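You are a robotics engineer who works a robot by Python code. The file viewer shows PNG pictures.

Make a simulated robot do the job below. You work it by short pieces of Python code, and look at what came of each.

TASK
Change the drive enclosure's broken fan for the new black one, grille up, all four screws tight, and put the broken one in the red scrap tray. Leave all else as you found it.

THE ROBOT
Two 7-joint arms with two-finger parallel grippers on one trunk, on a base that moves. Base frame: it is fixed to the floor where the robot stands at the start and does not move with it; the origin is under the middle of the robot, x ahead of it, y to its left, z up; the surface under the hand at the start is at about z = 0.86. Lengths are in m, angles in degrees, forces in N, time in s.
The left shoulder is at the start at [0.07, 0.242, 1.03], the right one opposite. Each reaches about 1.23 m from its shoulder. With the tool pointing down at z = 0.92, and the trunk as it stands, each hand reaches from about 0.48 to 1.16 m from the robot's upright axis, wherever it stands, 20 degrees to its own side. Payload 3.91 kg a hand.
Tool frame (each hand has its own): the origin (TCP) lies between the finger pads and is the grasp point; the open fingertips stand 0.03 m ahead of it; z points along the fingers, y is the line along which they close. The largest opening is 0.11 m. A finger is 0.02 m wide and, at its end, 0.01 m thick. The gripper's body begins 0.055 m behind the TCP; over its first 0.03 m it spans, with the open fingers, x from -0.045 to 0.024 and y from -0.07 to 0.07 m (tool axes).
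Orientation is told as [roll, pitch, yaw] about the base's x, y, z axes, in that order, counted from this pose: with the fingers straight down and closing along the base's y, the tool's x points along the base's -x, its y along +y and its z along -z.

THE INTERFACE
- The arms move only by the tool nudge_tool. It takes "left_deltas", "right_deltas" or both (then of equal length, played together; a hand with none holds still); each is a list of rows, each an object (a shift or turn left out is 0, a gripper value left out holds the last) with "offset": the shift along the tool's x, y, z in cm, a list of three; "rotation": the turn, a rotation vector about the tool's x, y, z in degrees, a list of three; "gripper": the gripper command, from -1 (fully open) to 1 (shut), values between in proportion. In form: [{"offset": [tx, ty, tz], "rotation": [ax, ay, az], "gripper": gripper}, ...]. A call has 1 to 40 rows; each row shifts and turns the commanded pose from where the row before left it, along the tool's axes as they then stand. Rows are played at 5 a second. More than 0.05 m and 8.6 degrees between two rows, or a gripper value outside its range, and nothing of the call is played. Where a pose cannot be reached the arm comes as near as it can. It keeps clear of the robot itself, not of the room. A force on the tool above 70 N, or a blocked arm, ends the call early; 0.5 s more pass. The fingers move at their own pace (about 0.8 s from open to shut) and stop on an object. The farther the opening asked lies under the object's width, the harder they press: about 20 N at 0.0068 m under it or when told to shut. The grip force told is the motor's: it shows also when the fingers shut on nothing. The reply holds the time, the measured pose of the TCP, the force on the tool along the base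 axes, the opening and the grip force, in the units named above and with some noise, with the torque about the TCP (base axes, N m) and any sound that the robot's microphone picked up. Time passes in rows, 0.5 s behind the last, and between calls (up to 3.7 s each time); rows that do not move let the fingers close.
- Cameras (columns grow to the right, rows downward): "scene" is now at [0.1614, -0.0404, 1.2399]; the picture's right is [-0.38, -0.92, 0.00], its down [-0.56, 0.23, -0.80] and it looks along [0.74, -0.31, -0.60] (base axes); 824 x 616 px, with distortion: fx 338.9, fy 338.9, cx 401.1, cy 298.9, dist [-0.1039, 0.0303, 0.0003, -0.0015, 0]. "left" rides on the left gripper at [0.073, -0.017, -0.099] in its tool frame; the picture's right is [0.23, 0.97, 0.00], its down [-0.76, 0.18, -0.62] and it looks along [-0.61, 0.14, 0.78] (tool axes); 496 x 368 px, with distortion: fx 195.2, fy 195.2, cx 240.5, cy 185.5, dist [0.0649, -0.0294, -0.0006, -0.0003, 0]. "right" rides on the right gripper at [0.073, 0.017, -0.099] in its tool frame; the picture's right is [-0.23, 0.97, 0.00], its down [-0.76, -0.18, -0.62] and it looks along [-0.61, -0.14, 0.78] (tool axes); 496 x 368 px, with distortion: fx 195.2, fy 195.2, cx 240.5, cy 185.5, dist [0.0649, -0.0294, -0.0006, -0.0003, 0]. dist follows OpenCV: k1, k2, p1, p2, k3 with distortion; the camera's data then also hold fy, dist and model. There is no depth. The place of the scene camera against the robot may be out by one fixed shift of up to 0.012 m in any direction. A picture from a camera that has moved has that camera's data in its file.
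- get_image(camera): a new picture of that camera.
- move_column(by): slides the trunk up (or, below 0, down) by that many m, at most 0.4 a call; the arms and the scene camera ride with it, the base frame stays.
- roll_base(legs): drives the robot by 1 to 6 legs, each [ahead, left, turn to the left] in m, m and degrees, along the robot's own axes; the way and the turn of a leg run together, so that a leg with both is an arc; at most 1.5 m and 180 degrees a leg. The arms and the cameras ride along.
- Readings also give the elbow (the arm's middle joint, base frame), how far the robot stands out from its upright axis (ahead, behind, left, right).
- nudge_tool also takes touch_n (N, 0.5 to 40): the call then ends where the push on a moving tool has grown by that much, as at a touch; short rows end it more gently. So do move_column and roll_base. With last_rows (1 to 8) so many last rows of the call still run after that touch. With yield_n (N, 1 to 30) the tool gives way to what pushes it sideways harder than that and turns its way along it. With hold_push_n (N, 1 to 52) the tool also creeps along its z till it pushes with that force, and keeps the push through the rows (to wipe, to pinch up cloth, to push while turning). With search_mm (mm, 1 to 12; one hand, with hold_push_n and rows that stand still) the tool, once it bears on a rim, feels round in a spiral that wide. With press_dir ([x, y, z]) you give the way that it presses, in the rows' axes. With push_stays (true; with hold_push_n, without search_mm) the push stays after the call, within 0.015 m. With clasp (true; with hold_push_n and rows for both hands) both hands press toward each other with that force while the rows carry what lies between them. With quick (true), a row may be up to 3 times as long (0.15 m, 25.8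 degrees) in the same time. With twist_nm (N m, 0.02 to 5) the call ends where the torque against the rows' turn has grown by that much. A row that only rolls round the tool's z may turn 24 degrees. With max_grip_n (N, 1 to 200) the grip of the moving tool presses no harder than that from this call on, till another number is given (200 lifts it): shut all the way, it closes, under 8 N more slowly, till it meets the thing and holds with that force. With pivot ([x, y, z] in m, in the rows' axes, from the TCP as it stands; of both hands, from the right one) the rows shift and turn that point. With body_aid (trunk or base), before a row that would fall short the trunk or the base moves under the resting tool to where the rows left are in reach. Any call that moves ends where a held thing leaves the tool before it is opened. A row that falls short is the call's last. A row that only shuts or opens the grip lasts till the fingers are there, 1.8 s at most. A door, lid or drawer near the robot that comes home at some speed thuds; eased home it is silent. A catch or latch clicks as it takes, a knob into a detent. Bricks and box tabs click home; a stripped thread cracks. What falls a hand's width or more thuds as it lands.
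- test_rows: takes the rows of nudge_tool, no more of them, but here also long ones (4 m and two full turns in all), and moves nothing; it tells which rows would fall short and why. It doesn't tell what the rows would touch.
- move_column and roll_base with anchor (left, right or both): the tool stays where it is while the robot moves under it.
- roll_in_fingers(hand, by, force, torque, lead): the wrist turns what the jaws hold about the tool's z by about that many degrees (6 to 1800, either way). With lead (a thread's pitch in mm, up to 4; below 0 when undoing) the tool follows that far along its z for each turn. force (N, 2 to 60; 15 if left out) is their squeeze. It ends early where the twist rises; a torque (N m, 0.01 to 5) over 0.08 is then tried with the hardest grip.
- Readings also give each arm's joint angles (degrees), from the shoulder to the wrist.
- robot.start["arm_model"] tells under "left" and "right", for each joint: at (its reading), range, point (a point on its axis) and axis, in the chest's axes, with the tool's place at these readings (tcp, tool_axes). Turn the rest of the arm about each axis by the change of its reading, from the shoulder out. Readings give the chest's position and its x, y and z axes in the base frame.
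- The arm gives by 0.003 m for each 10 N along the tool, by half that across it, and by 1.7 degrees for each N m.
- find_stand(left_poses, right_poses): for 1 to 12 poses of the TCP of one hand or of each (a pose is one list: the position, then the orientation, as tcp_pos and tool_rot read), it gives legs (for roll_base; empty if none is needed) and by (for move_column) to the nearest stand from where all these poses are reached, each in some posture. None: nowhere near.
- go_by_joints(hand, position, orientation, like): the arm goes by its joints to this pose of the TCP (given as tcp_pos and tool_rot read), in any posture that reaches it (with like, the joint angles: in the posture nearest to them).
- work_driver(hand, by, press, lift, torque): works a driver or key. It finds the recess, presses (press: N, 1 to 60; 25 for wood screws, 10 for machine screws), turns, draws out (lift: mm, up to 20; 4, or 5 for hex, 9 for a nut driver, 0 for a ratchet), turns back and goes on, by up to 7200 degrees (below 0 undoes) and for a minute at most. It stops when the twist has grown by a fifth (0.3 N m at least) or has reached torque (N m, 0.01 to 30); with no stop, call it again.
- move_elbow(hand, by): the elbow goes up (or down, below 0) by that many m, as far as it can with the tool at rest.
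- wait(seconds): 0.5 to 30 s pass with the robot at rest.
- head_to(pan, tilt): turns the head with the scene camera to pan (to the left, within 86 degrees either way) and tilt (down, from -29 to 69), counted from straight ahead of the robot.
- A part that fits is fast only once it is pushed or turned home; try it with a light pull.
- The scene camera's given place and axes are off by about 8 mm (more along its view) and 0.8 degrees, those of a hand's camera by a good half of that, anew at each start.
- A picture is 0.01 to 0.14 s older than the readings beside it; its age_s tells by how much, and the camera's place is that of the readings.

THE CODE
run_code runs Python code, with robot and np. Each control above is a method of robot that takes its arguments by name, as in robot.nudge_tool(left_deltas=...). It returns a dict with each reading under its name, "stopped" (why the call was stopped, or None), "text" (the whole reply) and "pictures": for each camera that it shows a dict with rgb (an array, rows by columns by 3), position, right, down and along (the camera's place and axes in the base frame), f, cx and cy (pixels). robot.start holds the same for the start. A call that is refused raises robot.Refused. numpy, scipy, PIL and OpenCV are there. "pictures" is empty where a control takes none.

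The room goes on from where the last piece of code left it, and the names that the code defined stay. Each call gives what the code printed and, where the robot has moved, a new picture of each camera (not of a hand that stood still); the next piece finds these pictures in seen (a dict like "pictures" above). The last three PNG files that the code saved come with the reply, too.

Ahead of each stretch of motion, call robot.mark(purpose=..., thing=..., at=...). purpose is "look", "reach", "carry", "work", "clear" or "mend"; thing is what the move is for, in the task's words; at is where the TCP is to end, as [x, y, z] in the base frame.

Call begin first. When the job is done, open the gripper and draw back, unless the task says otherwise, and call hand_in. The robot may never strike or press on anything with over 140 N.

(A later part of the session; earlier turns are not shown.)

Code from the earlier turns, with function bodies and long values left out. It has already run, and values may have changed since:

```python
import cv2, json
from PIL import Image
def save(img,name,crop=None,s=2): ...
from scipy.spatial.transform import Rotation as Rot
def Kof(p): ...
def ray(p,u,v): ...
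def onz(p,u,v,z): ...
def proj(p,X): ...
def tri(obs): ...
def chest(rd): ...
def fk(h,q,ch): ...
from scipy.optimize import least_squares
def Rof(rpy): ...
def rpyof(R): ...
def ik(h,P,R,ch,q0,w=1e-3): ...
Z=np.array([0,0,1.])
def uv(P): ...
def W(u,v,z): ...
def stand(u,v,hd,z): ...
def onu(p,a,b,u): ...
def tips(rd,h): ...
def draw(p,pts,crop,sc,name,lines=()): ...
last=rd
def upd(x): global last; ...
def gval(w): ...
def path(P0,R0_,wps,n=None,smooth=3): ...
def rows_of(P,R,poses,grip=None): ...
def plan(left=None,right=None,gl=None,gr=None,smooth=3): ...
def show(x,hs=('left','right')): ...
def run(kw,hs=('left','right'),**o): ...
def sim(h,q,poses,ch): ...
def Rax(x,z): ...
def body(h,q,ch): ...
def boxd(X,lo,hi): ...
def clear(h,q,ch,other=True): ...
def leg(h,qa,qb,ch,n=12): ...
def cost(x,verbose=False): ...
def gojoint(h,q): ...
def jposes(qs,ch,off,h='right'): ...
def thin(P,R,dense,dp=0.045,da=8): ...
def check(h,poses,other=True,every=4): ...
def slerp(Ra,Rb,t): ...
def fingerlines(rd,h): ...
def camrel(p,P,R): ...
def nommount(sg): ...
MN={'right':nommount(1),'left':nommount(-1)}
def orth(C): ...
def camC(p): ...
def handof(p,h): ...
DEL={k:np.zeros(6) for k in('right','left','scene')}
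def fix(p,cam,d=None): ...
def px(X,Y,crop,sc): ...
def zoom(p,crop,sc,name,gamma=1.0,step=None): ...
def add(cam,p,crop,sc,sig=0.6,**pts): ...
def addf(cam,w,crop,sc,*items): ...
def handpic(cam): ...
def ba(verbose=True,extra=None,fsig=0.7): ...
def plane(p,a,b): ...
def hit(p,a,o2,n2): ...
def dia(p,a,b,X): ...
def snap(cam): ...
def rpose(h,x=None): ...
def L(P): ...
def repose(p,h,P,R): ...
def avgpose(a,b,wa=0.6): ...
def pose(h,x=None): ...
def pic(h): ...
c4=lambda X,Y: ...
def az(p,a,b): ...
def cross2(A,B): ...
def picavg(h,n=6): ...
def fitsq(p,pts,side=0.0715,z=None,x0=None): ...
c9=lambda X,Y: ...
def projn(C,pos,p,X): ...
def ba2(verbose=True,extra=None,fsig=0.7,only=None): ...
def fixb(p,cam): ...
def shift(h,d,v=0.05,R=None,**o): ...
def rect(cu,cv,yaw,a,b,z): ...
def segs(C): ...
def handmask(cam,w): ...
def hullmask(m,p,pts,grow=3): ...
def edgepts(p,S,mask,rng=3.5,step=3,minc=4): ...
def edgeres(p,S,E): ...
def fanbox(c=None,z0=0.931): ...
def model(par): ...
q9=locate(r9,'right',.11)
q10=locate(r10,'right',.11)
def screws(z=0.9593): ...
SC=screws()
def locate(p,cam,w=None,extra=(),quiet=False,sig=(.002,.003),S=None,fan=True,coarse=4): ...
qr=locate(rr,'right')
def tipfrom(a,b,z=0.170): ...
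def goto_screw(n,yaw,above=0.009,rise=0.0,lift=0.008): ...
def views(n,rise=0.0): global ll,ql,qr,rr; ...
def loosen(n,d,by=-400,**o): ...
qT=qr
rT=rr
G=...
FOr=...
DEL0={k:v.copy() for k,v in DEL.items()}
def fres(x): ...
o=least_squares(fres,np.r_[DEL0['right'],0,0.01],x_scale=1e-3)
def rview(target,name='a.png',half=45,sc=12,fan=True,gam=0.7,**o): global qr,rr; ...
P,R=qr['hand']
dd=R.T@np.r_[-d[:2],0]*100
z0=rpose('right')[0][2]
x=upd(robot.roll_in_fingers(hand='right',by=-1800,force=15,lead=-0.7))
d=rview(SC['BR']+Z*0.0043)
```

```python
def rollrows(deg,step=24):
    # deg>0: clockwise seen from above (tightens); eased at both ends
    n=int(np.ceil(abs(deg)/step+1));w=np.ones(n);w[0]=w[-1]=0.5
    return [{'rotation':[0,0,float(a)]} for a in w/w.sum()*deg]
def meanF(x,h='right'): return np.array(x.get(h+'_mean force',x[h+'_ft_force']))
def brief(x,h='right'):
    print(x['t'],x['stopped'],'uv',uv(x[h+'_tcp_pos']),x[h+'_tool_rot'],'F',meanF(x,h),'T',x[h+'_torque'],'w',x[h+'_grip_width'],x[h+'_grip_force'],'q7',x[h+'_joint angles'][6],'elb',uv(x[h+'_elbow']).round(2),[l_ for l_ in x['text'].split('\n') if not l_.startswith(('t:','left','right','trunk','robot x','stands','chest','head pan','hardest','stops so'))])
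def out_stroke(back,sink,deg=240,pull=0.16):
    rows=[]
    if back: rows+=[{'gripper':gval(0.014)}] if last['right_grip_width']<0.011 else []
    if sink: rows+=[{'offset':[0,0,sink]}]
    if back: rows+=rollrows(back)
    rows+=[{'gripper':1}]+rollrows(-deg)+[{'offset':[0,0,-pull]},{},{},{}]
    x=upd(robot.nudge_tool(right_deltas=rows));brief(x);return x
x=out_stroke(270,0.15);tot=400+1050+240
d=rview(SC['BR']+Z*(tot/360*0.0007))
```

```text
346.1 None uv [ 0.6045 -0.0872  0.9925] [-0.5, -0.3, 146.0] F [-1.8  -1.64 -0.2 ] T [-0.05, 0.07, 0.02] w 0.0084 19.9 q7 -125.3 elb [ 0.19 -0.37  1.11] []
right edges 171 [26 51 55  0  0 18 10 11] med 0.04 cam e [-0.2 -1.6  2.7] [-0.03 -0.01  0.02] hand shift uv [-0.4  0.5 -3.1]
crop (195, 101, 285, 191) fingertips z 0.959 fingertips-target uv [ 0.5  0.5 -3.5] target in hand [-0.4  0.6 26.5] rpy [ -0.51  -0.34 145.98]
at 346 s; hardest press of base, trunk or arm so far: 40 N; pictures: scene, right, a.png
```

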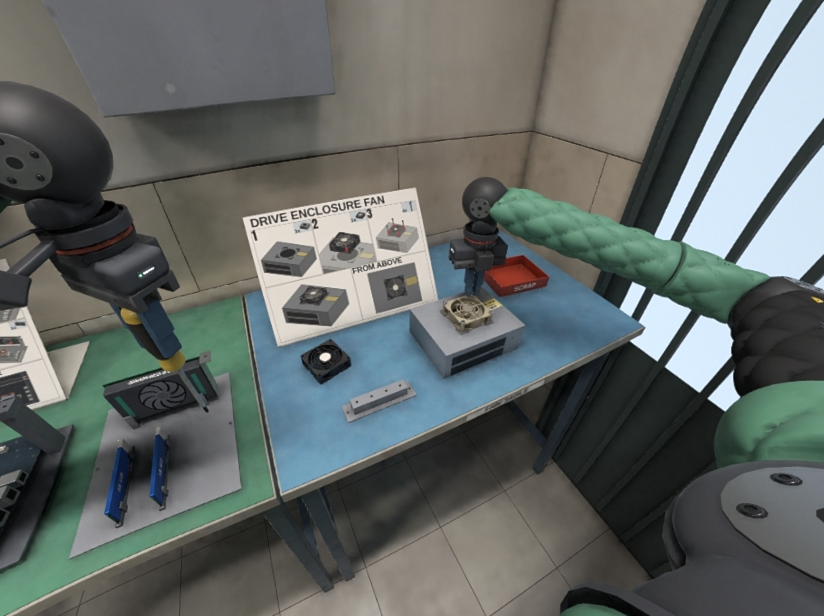

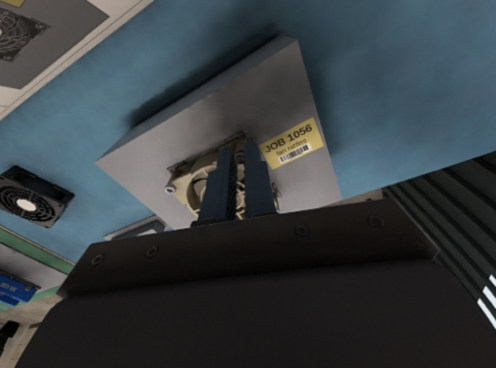

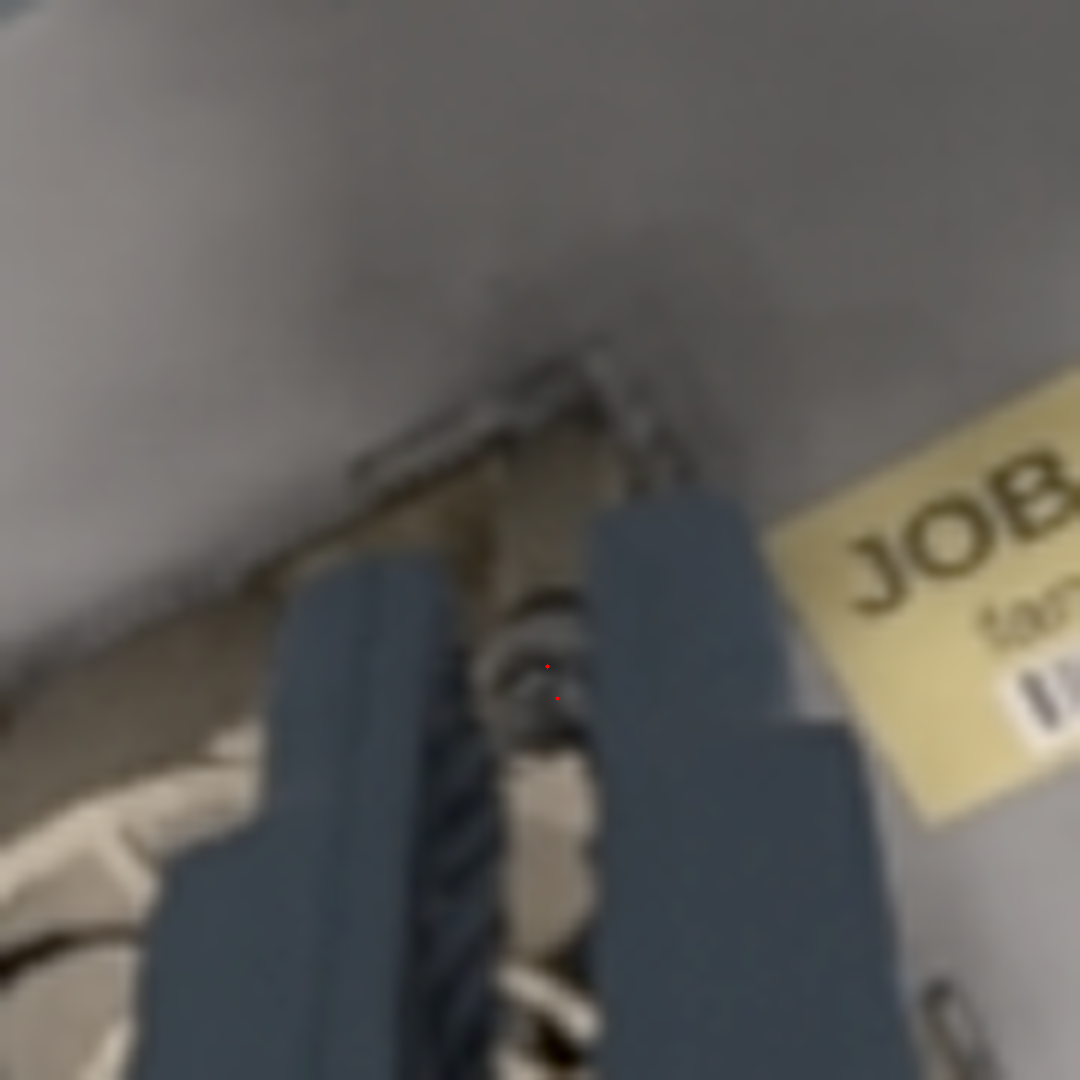

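```python
x=upd(robot.nudge_tool(right_deltas=[{'offset':[0,0,-0.25]},{},{},{}]));brief(x)
d=rview(SC['BR']+Z*(tot/360*0.0007))
```

```text
347.0 None uv [ 0.6035 -0.0874  0.9946] [-0.6, -0.2, 145.9] F [-0.27  0.03  0.13] T [0.0, 0.0, -0.04] w 0.0084 20.1 q7 -125.2 elb [ 0.19 -0.37  1.11] []
right edges 173 [26 52 55  0  0 18 10 12] med 0.04 cam e [ 0.  -2.2  3. ] [-0.04 -0.01 -0.01] hand shift uv [-0.2  0.2 -3.7]
crop (195, 101, 285, 191) fingertips z 0.9611 fingertips-target uv [-0.1  0.5 -1.5] target in hand [ 0.3  0.4 28.5] rpy [ -0.65  -0.27 145.85]
at 347 s; hardest press of base, trunk or arm so far: 40 N; pictures: scene, a.png
```

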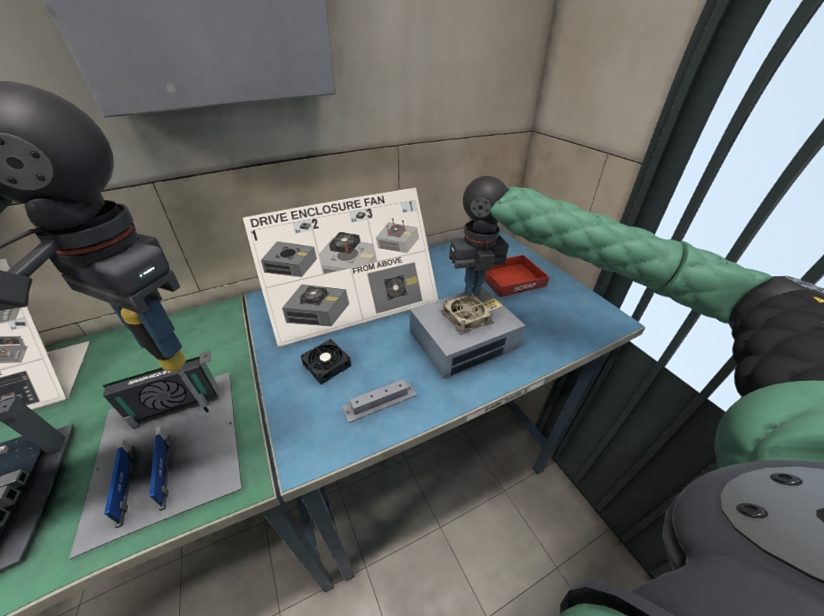

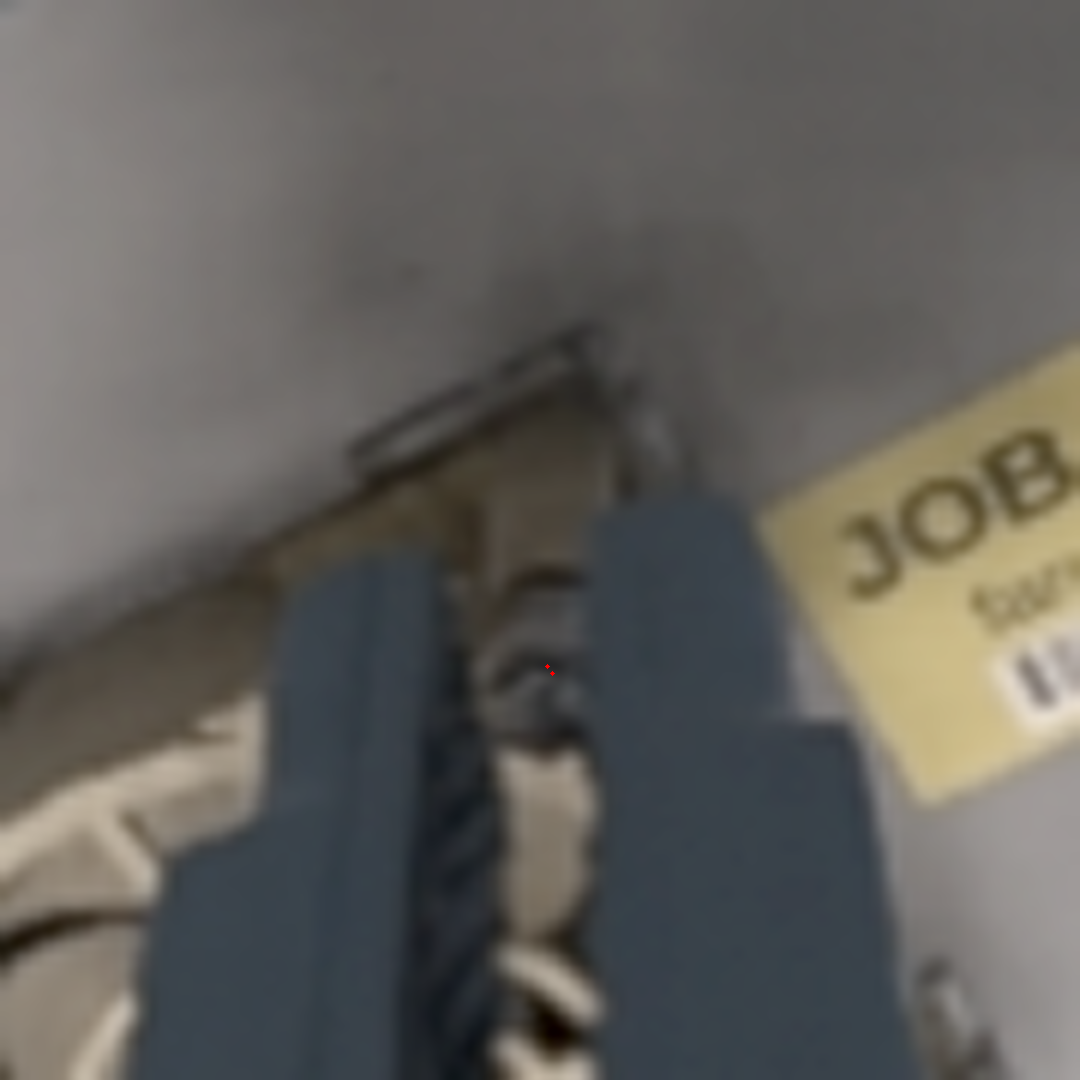

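```python
def stretch(p,crop,sc,name,lo=0.5,hi=97):
    img=p['rgb'][crop[1]:crop[3],crop[0]:crop[2]].astype(float)
    a,b=np.percentile(img,lo),np.percentile(img,hi);img=np.clip((img-a)/(b-a),0,1)**0.8*255
    Image.fromarray(cv2.resize(img.astype(np.uint8),None,fx=sc,fy=sc,interpolation=cv2.INTER_CUBIC)).save(name)
rr=picavg('right',16);stretch(rr,(226,136,256,172),30,'a.png',hi=90)
stretch(rT,(292,48,322,78),30,'b.png',hi=99.5)
ss=picavg('scene',8);stretch(ss,(435,275,505,340),16,'c.png',hi=99.5)
```

```text
at 347 s; hardest press of base, trunk or arm so far: 40 N; pictures: a.png, b.png, c.png
```

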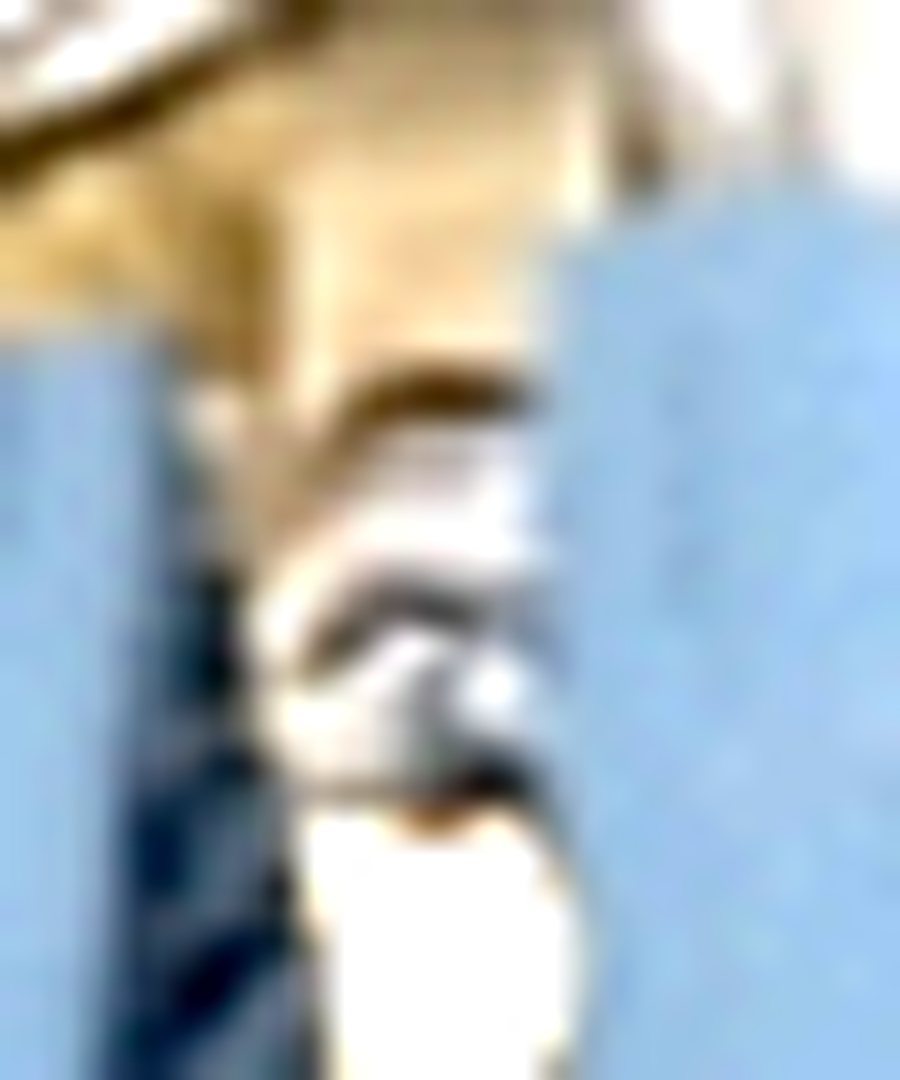

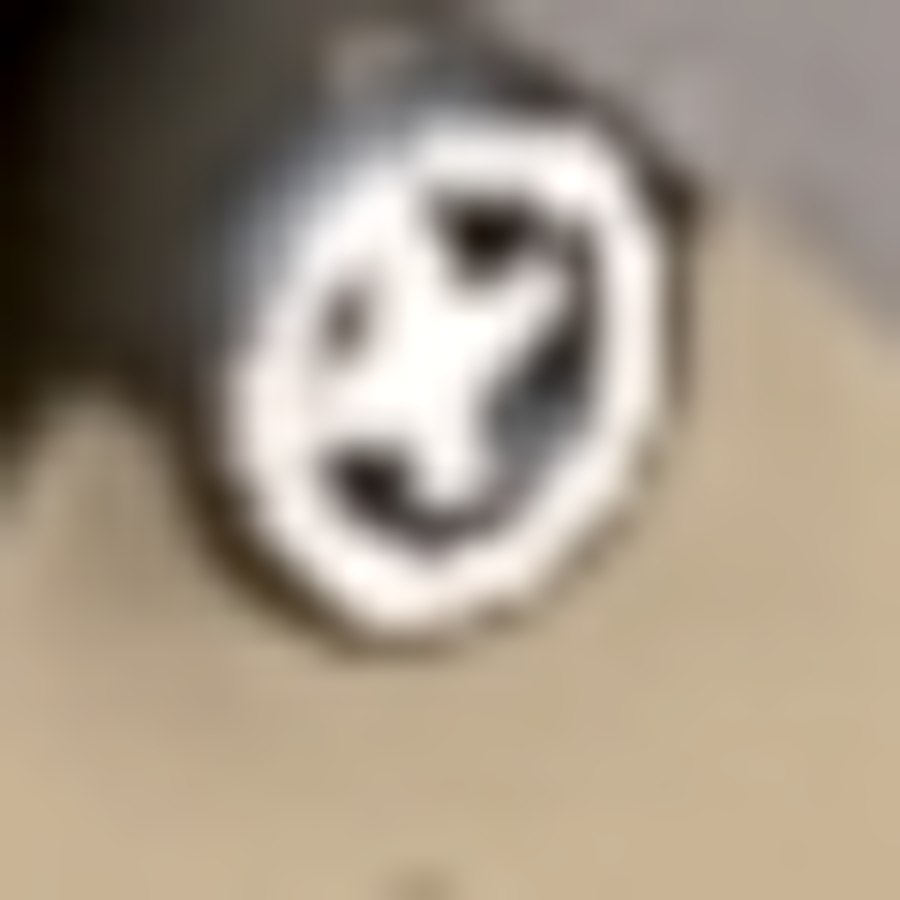

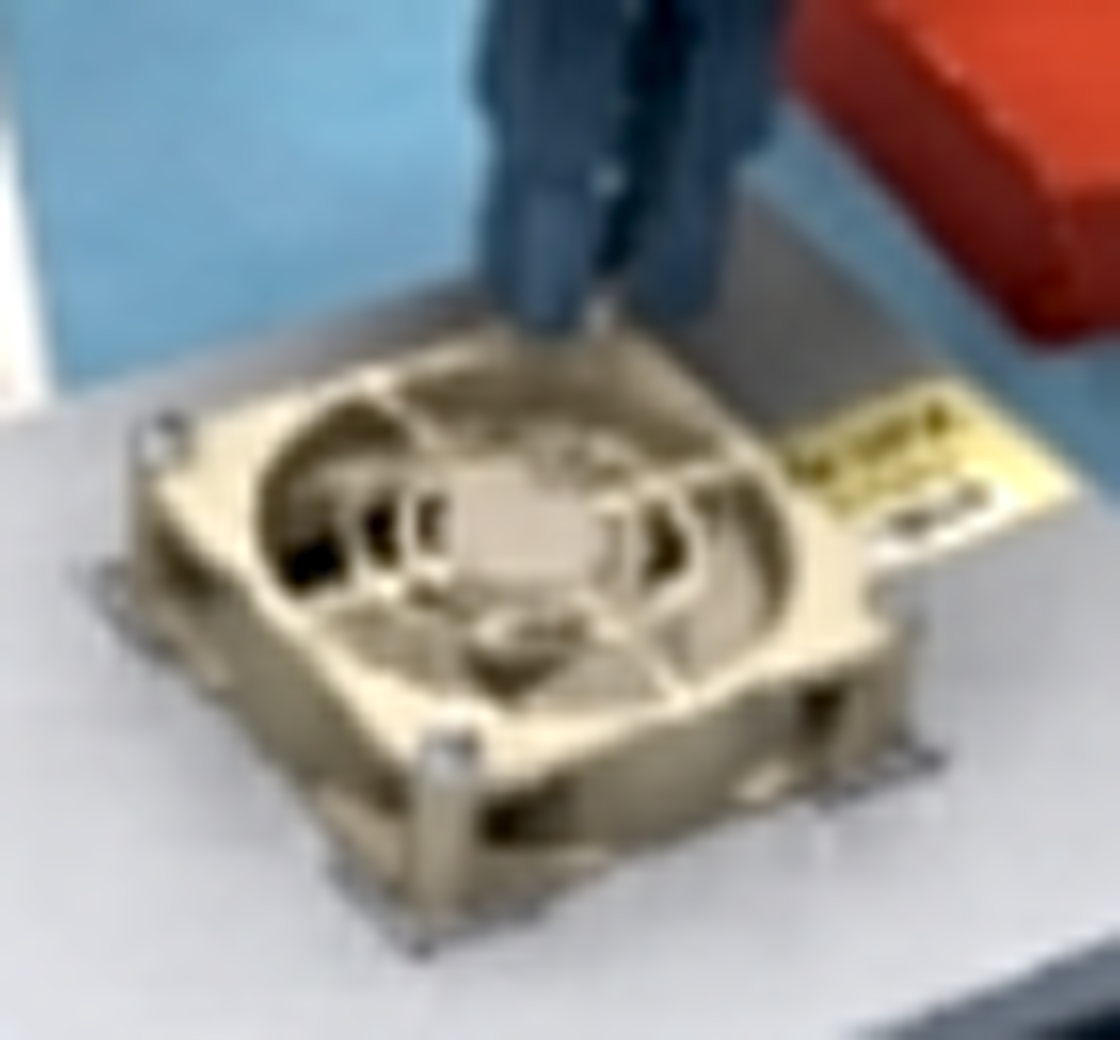

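```python
def hop(n,yaw,lower=0.3,top=0.9725,hover=0.9675,target=None,grip=0.015):
    """let go of the screw, rise, go over the next one while rolling to yaw (unwrapped deg)"""
    P,R=qr['hand'];T=SC[n] if target is None else target
    y0=rpyof(R)[2];q7=last['right_joint angles'][6]
    dy=(yaw-y0+180)%360-180
    dy=min((dy-360,dy,dy+360),key=lambda a:abs(q7-a-QT))
    rows=[]
    if lower: rows+=[{'offset':[0,0,lower]}]
    rows+=[{'gripper':gval(grip)}]
    P1=P+R@np.array([0,0,lower/100]);Pa=np.r_[P1[:2],top+0.03];Pb=np.r_[T[:2],top+0.03];Pc=np.r_[T[:2],hover+0.03]
    m=max(int(np.ceil(abs(dy)/24+1)),5);w=np.ones(m);w[0]=w[-1]=.5;c=np.cumsum(w)/w.sum();sm=c*c*(3-2*c)
    ps=[(P1+(Pa-P1)*.55,R),(Pa,R)];e0=rpyof(R)
    for a,b in zip(c,sm): ps.append((Pa+(Pb-Pa)*b+(Pc-Pb)*max(0,(a-.75)*4),Rof([e0[0]*(1-a),e0[1]*(1-a),y0+dy*a])))
    rows+=rows_of(P1,R,ps)
    robot.mark(purpose='reach',thing='screw '+n,at=L(Pc))
    x=upd(robot.nudge_tool(right_deltas=rows,quick=True));brief(x);return x
QT=135
x=hop('FR',-108);d=rview(SC['FR']+Z*0.0008)
```

```text
351.0 None uv [ 0.5327 -0.0852  1.0027] [0.1, -0.3, -108.0] F [ 0.3  0.  -0.2] T [0.0, 0.01, 0.0] w 0.0148 0.0 q7 132.1 elb [ 0.13 -0.39  1.14] []
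right edges 117 [ 0 39 24 38  0 10  6  0] med 0.06 cam e [ 0.8 -2.1  3.6] [-0.1  -0.05  0.06] hand shift uv [ 0.5 -0.9 -4. ]
crop (195, 101, 285, 191) fingertips z 0.9684 fingertips-target uv [ 0.1 -0.5  8.3] target in hand [ 0.6 -0.1 38.3] rpy [  -0.03   -0.5  -108.11]
at 351 s; hardest press of base, trunk or arm so far: 40 N; pictures: scene, right, a.png
```

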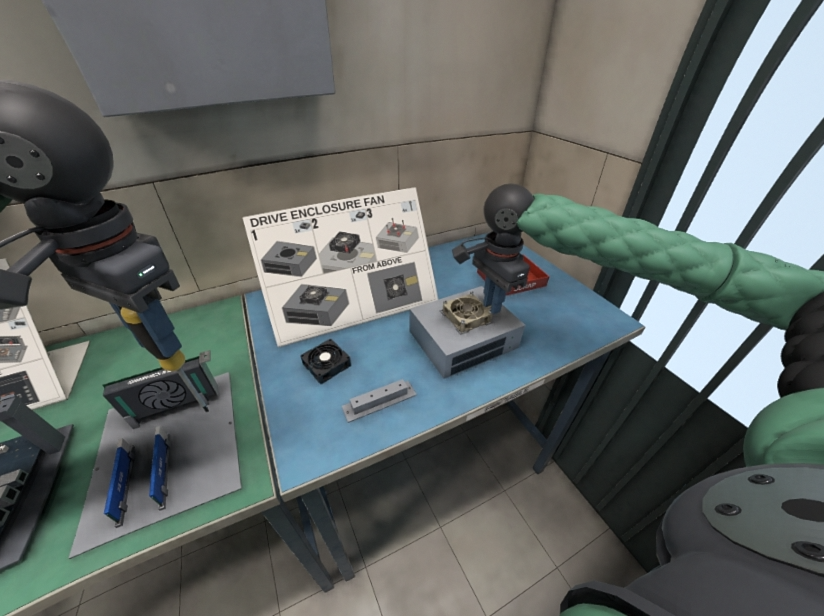

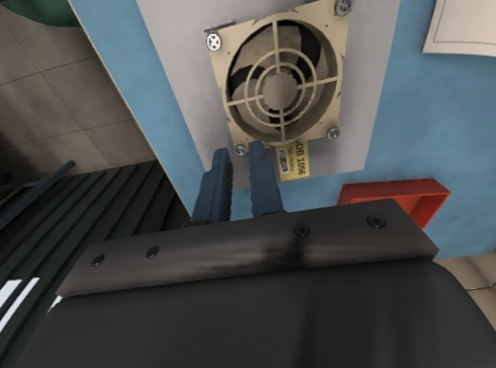

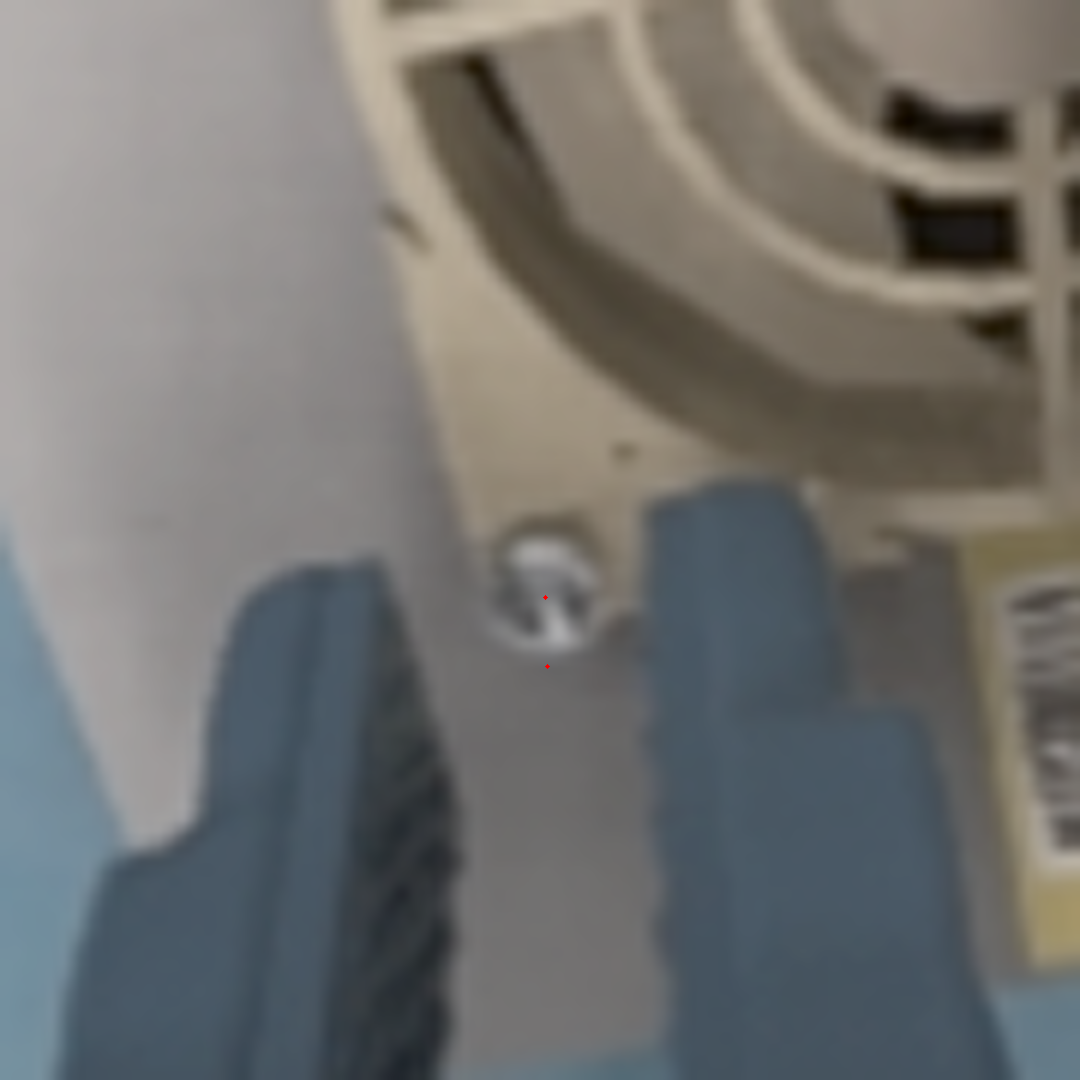

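```python
def descend(T,z):
    P,R=qr['hand'];Rt=Rof([0,0,rpyof(R)[2]]);Pt=np.r_[T[:2],z+0.03]
    ps=[(np.r_[Pt[:2],P[2]+(Pt[2]-P[2])*.4],Rt),(np.r_[Pt[:2],P[2]+(Pt[2]-P[2])*.8],Rt),(Pt,Rt)]
    x=upd(robot.nudge_tool(right_deltas=rows_of(P,R,ps)));brief(x);return x
x=descend(SC['FR'],0.9571);d=rview(SC['FR']+Z*0.0008)
if abs(d[:2]).max()<0.0009 and 0.956<qr['hand'][0][2]-0.03<0.958:
    robot.mark(purpose='work',thing='front right screw (spin out)',at=L(rpose('right')[0]+Z*0.003))
    x=upd(robot.nudge_tool(right_deltas=[{'gripper':1}]+rollrows(-262)));brief(x)
    d=rview(SC['FR']+Z*0.0013,name='b.png')
```

```text
352.5 None uv [ 0.5323 -0.0865  0.9901] [0.0, 0.0, -108.1] F [-0.3  1.   0.5] T [0.0, 0.02, 0.01] w 0.0148 0.1 q7 131.6 elb [ 0.13 -0.39  1.13] []
right edges 110 [ 0 29 26 38  0 10  7  0] med 0.06 cam e [ 1.2 -2.   3. ] [-0.03  0.01  0.03] hand shift uv [ 1.1 -0.7 -3.6]
crop (195, 101, 285, 191) fingertips z 0.9567 fingertips-target uv [ 1.2 -0.4 -3.4] target in hand [ 0.4 -1.2 26.6] rpy [   0.03   -0.05 -108.07]
at 353 s; hardest press of base, trunk or arm so far: 40 N; pictures: scene, right, a.png
```

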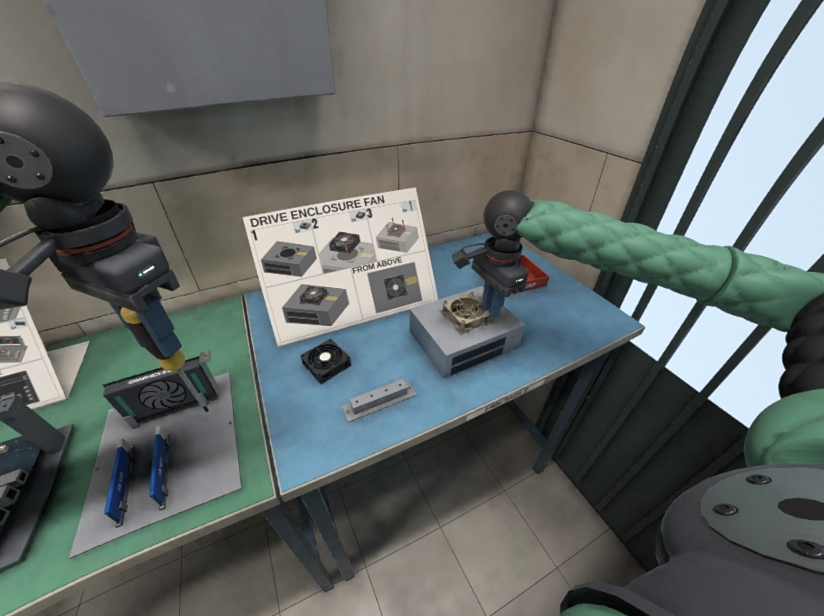

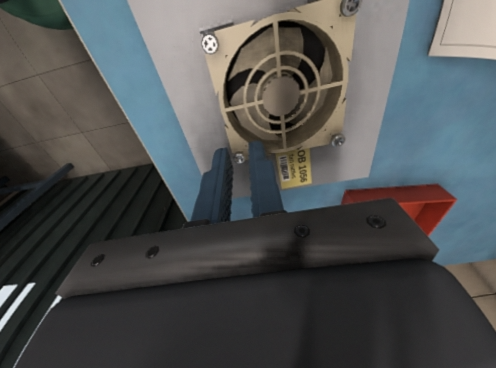

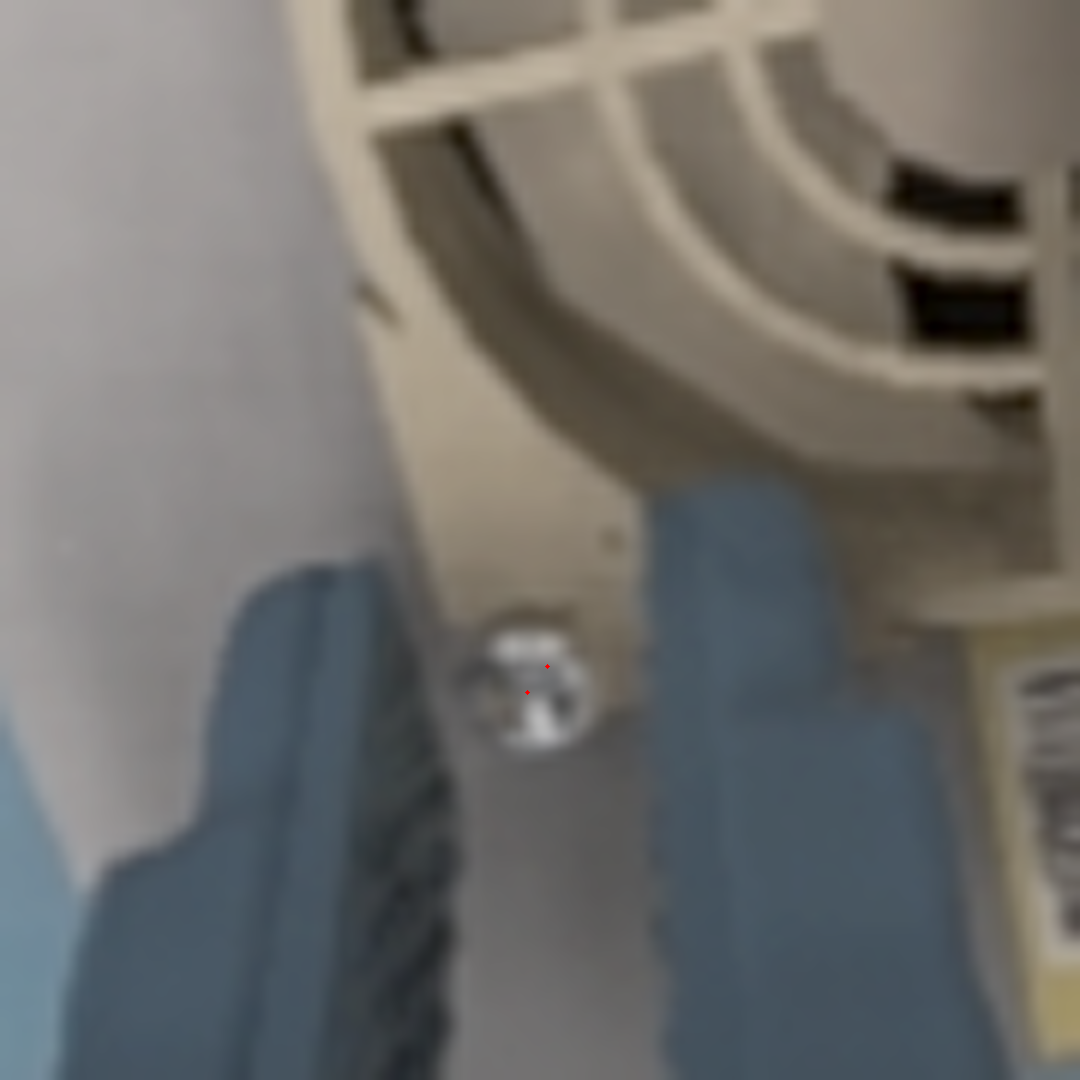

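```python
def spin_out(n,d,strokes,deg=262,gain=0.8):
    P,R=qr['hand'];dd=R.T@np.r_[-d[:2],0]*100*gain
    robot.mark(purpose='work',thing='screw '+n+' (spin out)',at=L(rpose('right')[0]+Z*0.003))
    first=[{'offset':[float(dd[0]),float(dd[1]),-0.02]}] if abs(d[:2]).max()>0.0004 else []
    for i in range(strokes):
        rows=(first if i==0 else [{'gripper':gval(0.0145)},{'offset':[0,0,-0.04]}]+rollrows(deg))+[{'gripper':1}]+rollrows(-deg)
        x=upd(robot.nudge_tool(right_deltas=rows));brief(x)
        if x['stopped'] or not 0.007<x['right_grip_width']<0.0095 or np.linalg.norm(x['right_ft_force'])>12: return None
    z0=rpose('right')[0][2]
    x=upd(robot.nudge_tool(right_deltas=[{'offset':[0,0,-0.35]},{},{},{}]));brief(x);print('rose',rpose('right')[0][2]-z0)
    return x
x=spin_out('FR',d,5);d=rview(SC['FR']+Z*0.006)
```

```text
355.9 None uv [ 0.5336 -0.0857  0.9901] [-0.2, 0.0, 153.8] F [ 1.  -1.5  0.4] T [-0.07, -0.07, 0.02] w 0.008 20.0 q7 -130.0 elb [ 0.13 -0.39  1.14] []
363.0 None uv [ 0.5329 -0.0868  0.9905] [-0.5, 0.1, 154.2] F [ 2.9 -1.2  2.3] T [-0.06, -0.05, 0.02] w 0.0081 20.3 q7 -130.6 elb [ 0.13 -0.39  1.14] []
369.8 None uv [ 0.5323 -0.0866  0.9907] [-0.3, 0.4, 154.3] F [ 3.2 -0.5  2.6] T [0.0, -0.13, 0.0] w 0.008 20.0 q7 -130.5 elb [ 0.13 -0.39  1.15] []
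377.1 None uv [ 0.5318 -0.0867  0.9917] [-0.4, -0.2, 154.3] F [1.2 1.1 0.4] T [0.01, -0.03, -0.01] w 0.008 20.4 q7 -130.4 elb [ 0.13 -0.39  1.15] []
384.2 None uv [ 0.532  -0.0863  0.9922] [-0.3, -0.1, 154.2] F [ 1.8 -0.2 -0.3] T [-0.03, -0.06, 0.03] w 0.008 20.1 q7 -130.3 elb [ 0.13 -0.39  1.14] []
385.1 None uv [ 0.5312 -0.0848  0.9954] [0.0, -0.3, 154.0] F [ 0.39  0.15 -0.13] T [-0.01, 0.0, -0.01] w 0.008 20.0 q7 -130.0 elb [ 0.13 -0.39  1.14] []
rose 0.0031999999999999806
right edges 231 [60 19 43 29 13 27 17 23] med 0.11 cam e [ 0.  -2.9  0.8] [-0.25  0.06  0.06] hand shift uv [ 1.1 -0.6 -2.1]
crop (195, 101, 285, 191) fingertips z 0.9628 fingertips-target uv [-0.3  0.5 -2.5] target in hand [ 0.3  0.5 27.5] rpy [  0.01  -0.55 154.  ]
at 385 s; hardest press of base, trunk or arm so far: 40 N; pictures: scene, right, a.png
```

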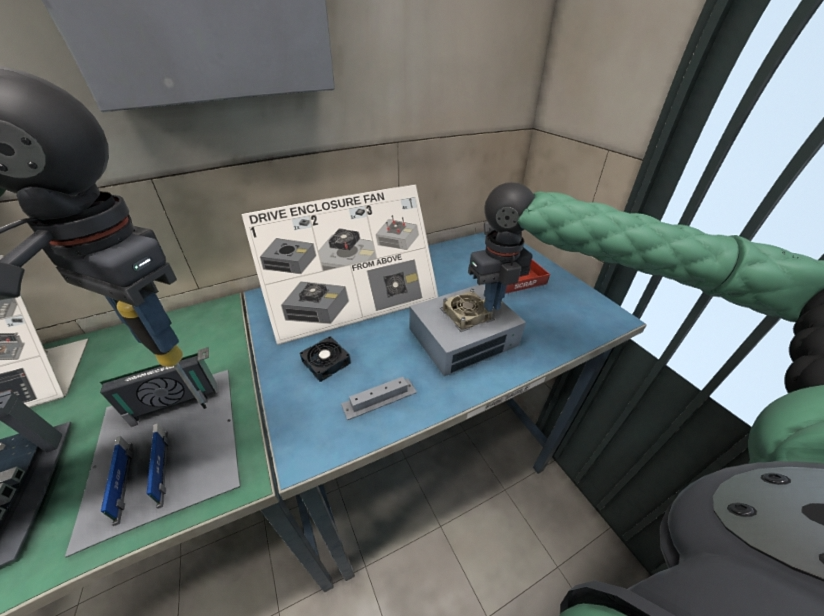

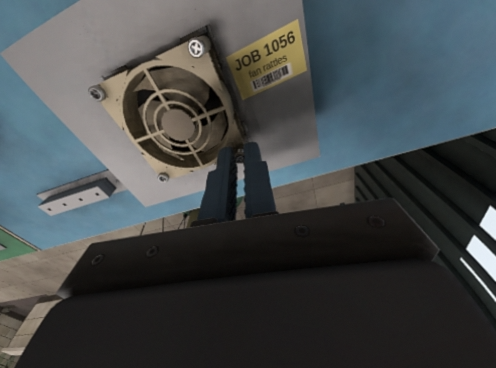

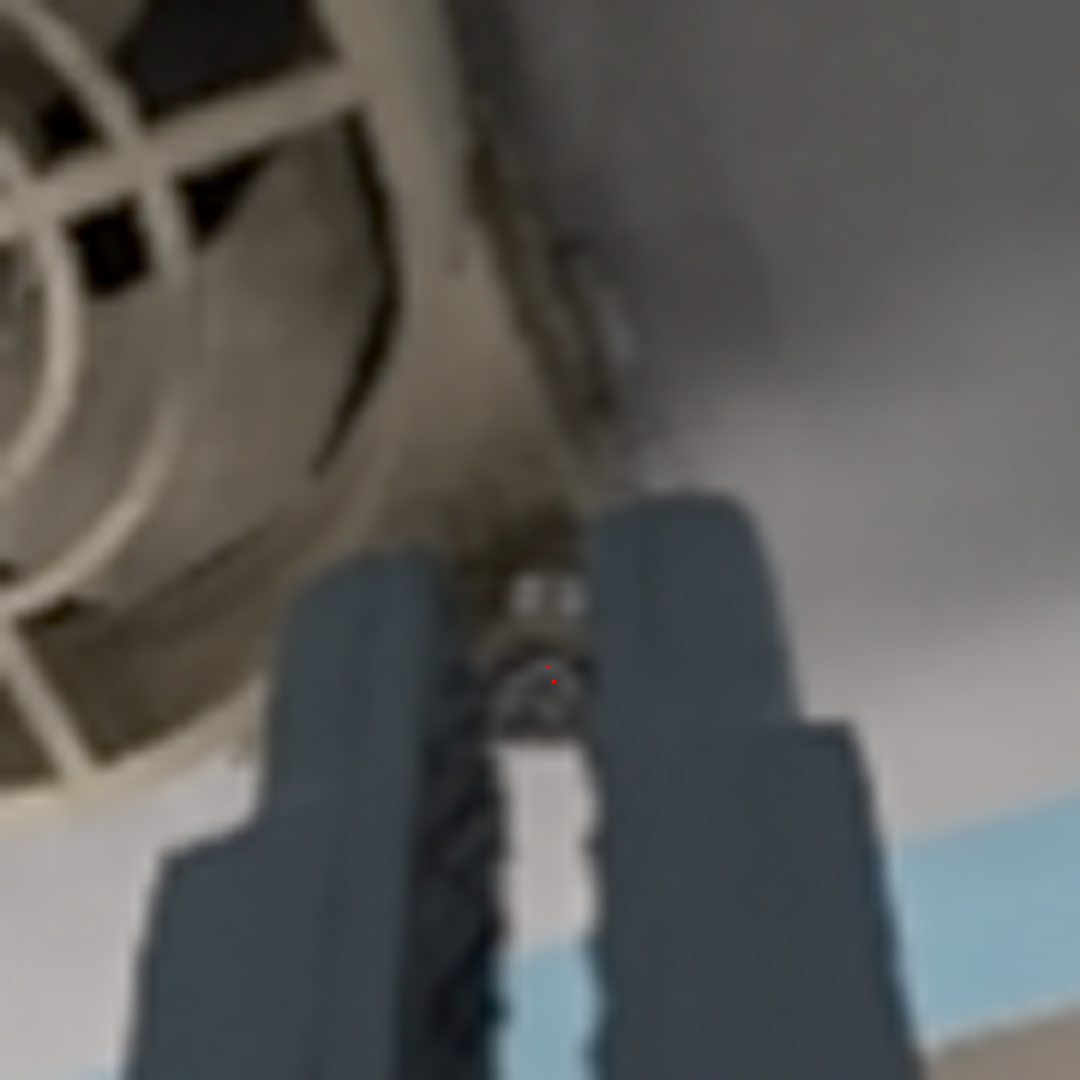

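```python
def do_out(n,yaw,strokes,deg,rise):
    global QT
    QT=deg/2
    x=hop(n,yaw,lower=0.33)
    if x['stopped']: return
    d=rview(SC[n]+Z*rise,name='b.png')
    if abs(d[:2]).max()>0.003: return
    x=descend(SC[n],0.9564+rise);d=rview(SC[n]+Z*rise,name='c.png')
    if abs(d[:2]).max()<0.0016 and 0.9558<qr['hand'][0][2]-0.03<0.9574+rise:
        x=spin_out(n,d,strokes,deg)
        d=rview(SC[n]+Z*0.006)
do_out('FL',-108,4,275,0.0008)
```

```text
389.0 None uv [ 0.5325 -0.0156  1.0001] [0.5, 0.2, -108.3] F [-0.2 -0.5  0. ] T [0.03, -0.02, -0.01] w 0.0152 0.0 q7 140.4 elb [ 0.18 -0.37  1.09] []
right edges 132 [59 50  0 23  0  0  0  0] med 0.05 cam e [ 0.  -1.7  2.1] [-0.22 -0.    0.07] hand shift uv [-0.  -0.4 -2.4]
crop (195, 101, 285, 191) fingertips z 0.9677 fingertips-target uv [-0.3 -0.4  7.6] target in hand [ 0.4  0.2 37.6] rpy [   0.47   -0.02 -108.37]
389.9 None uv [ 0.533  -0.0153  0.9906] [0.0, 0.5, -108.1] F [ 0.6  0.8 -0.3] T [-0.02, -0.05, -0.02] w 0.0152 0.1 q7 139.9 elb [ 0.18 -0.37  1.08] []
right edges 129 [60 46  0 23  0  0  0  0] med 0.04 cam e [ 0.  -2.5  3. ] [-0.14 -0.01  0.07] hand shift uv [-0.  -0.1 -3.8]
crop (195, 101, 285, 191) fingertips z 0.9571 fingertips-target uv [ 0.1  0.1 -3. ] target in hand [-0.  -0.1 27. ] rpy [  -0.02    0.31 -108.16]
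393.6 None uv [ 0.5329 -0.0154  0.9908] [0.0, -0.2, 167.1] F [-3.3 -0.5  1.8] T [-0.02, 0.09, 0.01] w 0.0078 20.0 q7 -134.7 elb [ 0.18 -0.37  1.11] []
401.6 None uv [ 0.5329 -0.0169  0.9919] [-0.6, -0.1, 167.0] F [-0.5  1.7  1.6] T [0.05, 0.01, 0.03] w 0.0078 19.9 q7 -134.9 elb [ 0.18 -0.37  1.11] []
408.6 None uv [ 0.5332 -0.0168  0.9923] [-0.3, -0.2, 167.1] F [-0.4  3.7  2.8] T [0.07, -0.01, -0.01] w 0.0078 20.3 q7 -134.9 elb [ 0.18 -0.37  1.11] []
416.1 None uv [ 0.5339 -0.0161  0.9932] [-0.2, -0.3, 167.1] F [-2.6 -0.2  3.1] T [0.01, 0.1, 0.01] w 0.0078 20.1 q7 -134.9 elb [ 0.18 -0.37  1.11] []
417.0 None uv [ 0.5333 -0.0156  0.9946] [-0.3, -0.1, 167.0] F [-0.38  0.36 -0.14] T [0.0, 0.0, -0.01] w 0.0078 20.1 q7 -134.7 elb [ 0.18 -0.38  1.11] []
rose 0.0014000000000000679
right edges 188 [54  0 40 31  0 24 18 21] med 0.11 cam e [-1.2 -3.3  2. ] [-0.42  0.18 -0.02] hand shift uv [ 0.7  0.7 -3.1]
crop (195, 101, 285, 191) fingertips z 0.9616 fingertips-target uv [ 0.5  0.4 -3.7] target in hand [-0.6  0.4 26.3] rpy [ -0.23  -0.57 167.16]
at 417 s; hardest press of base, trunk or arm so far: 40 N; pictures: scene, right, b.png, c.png, a.png
```

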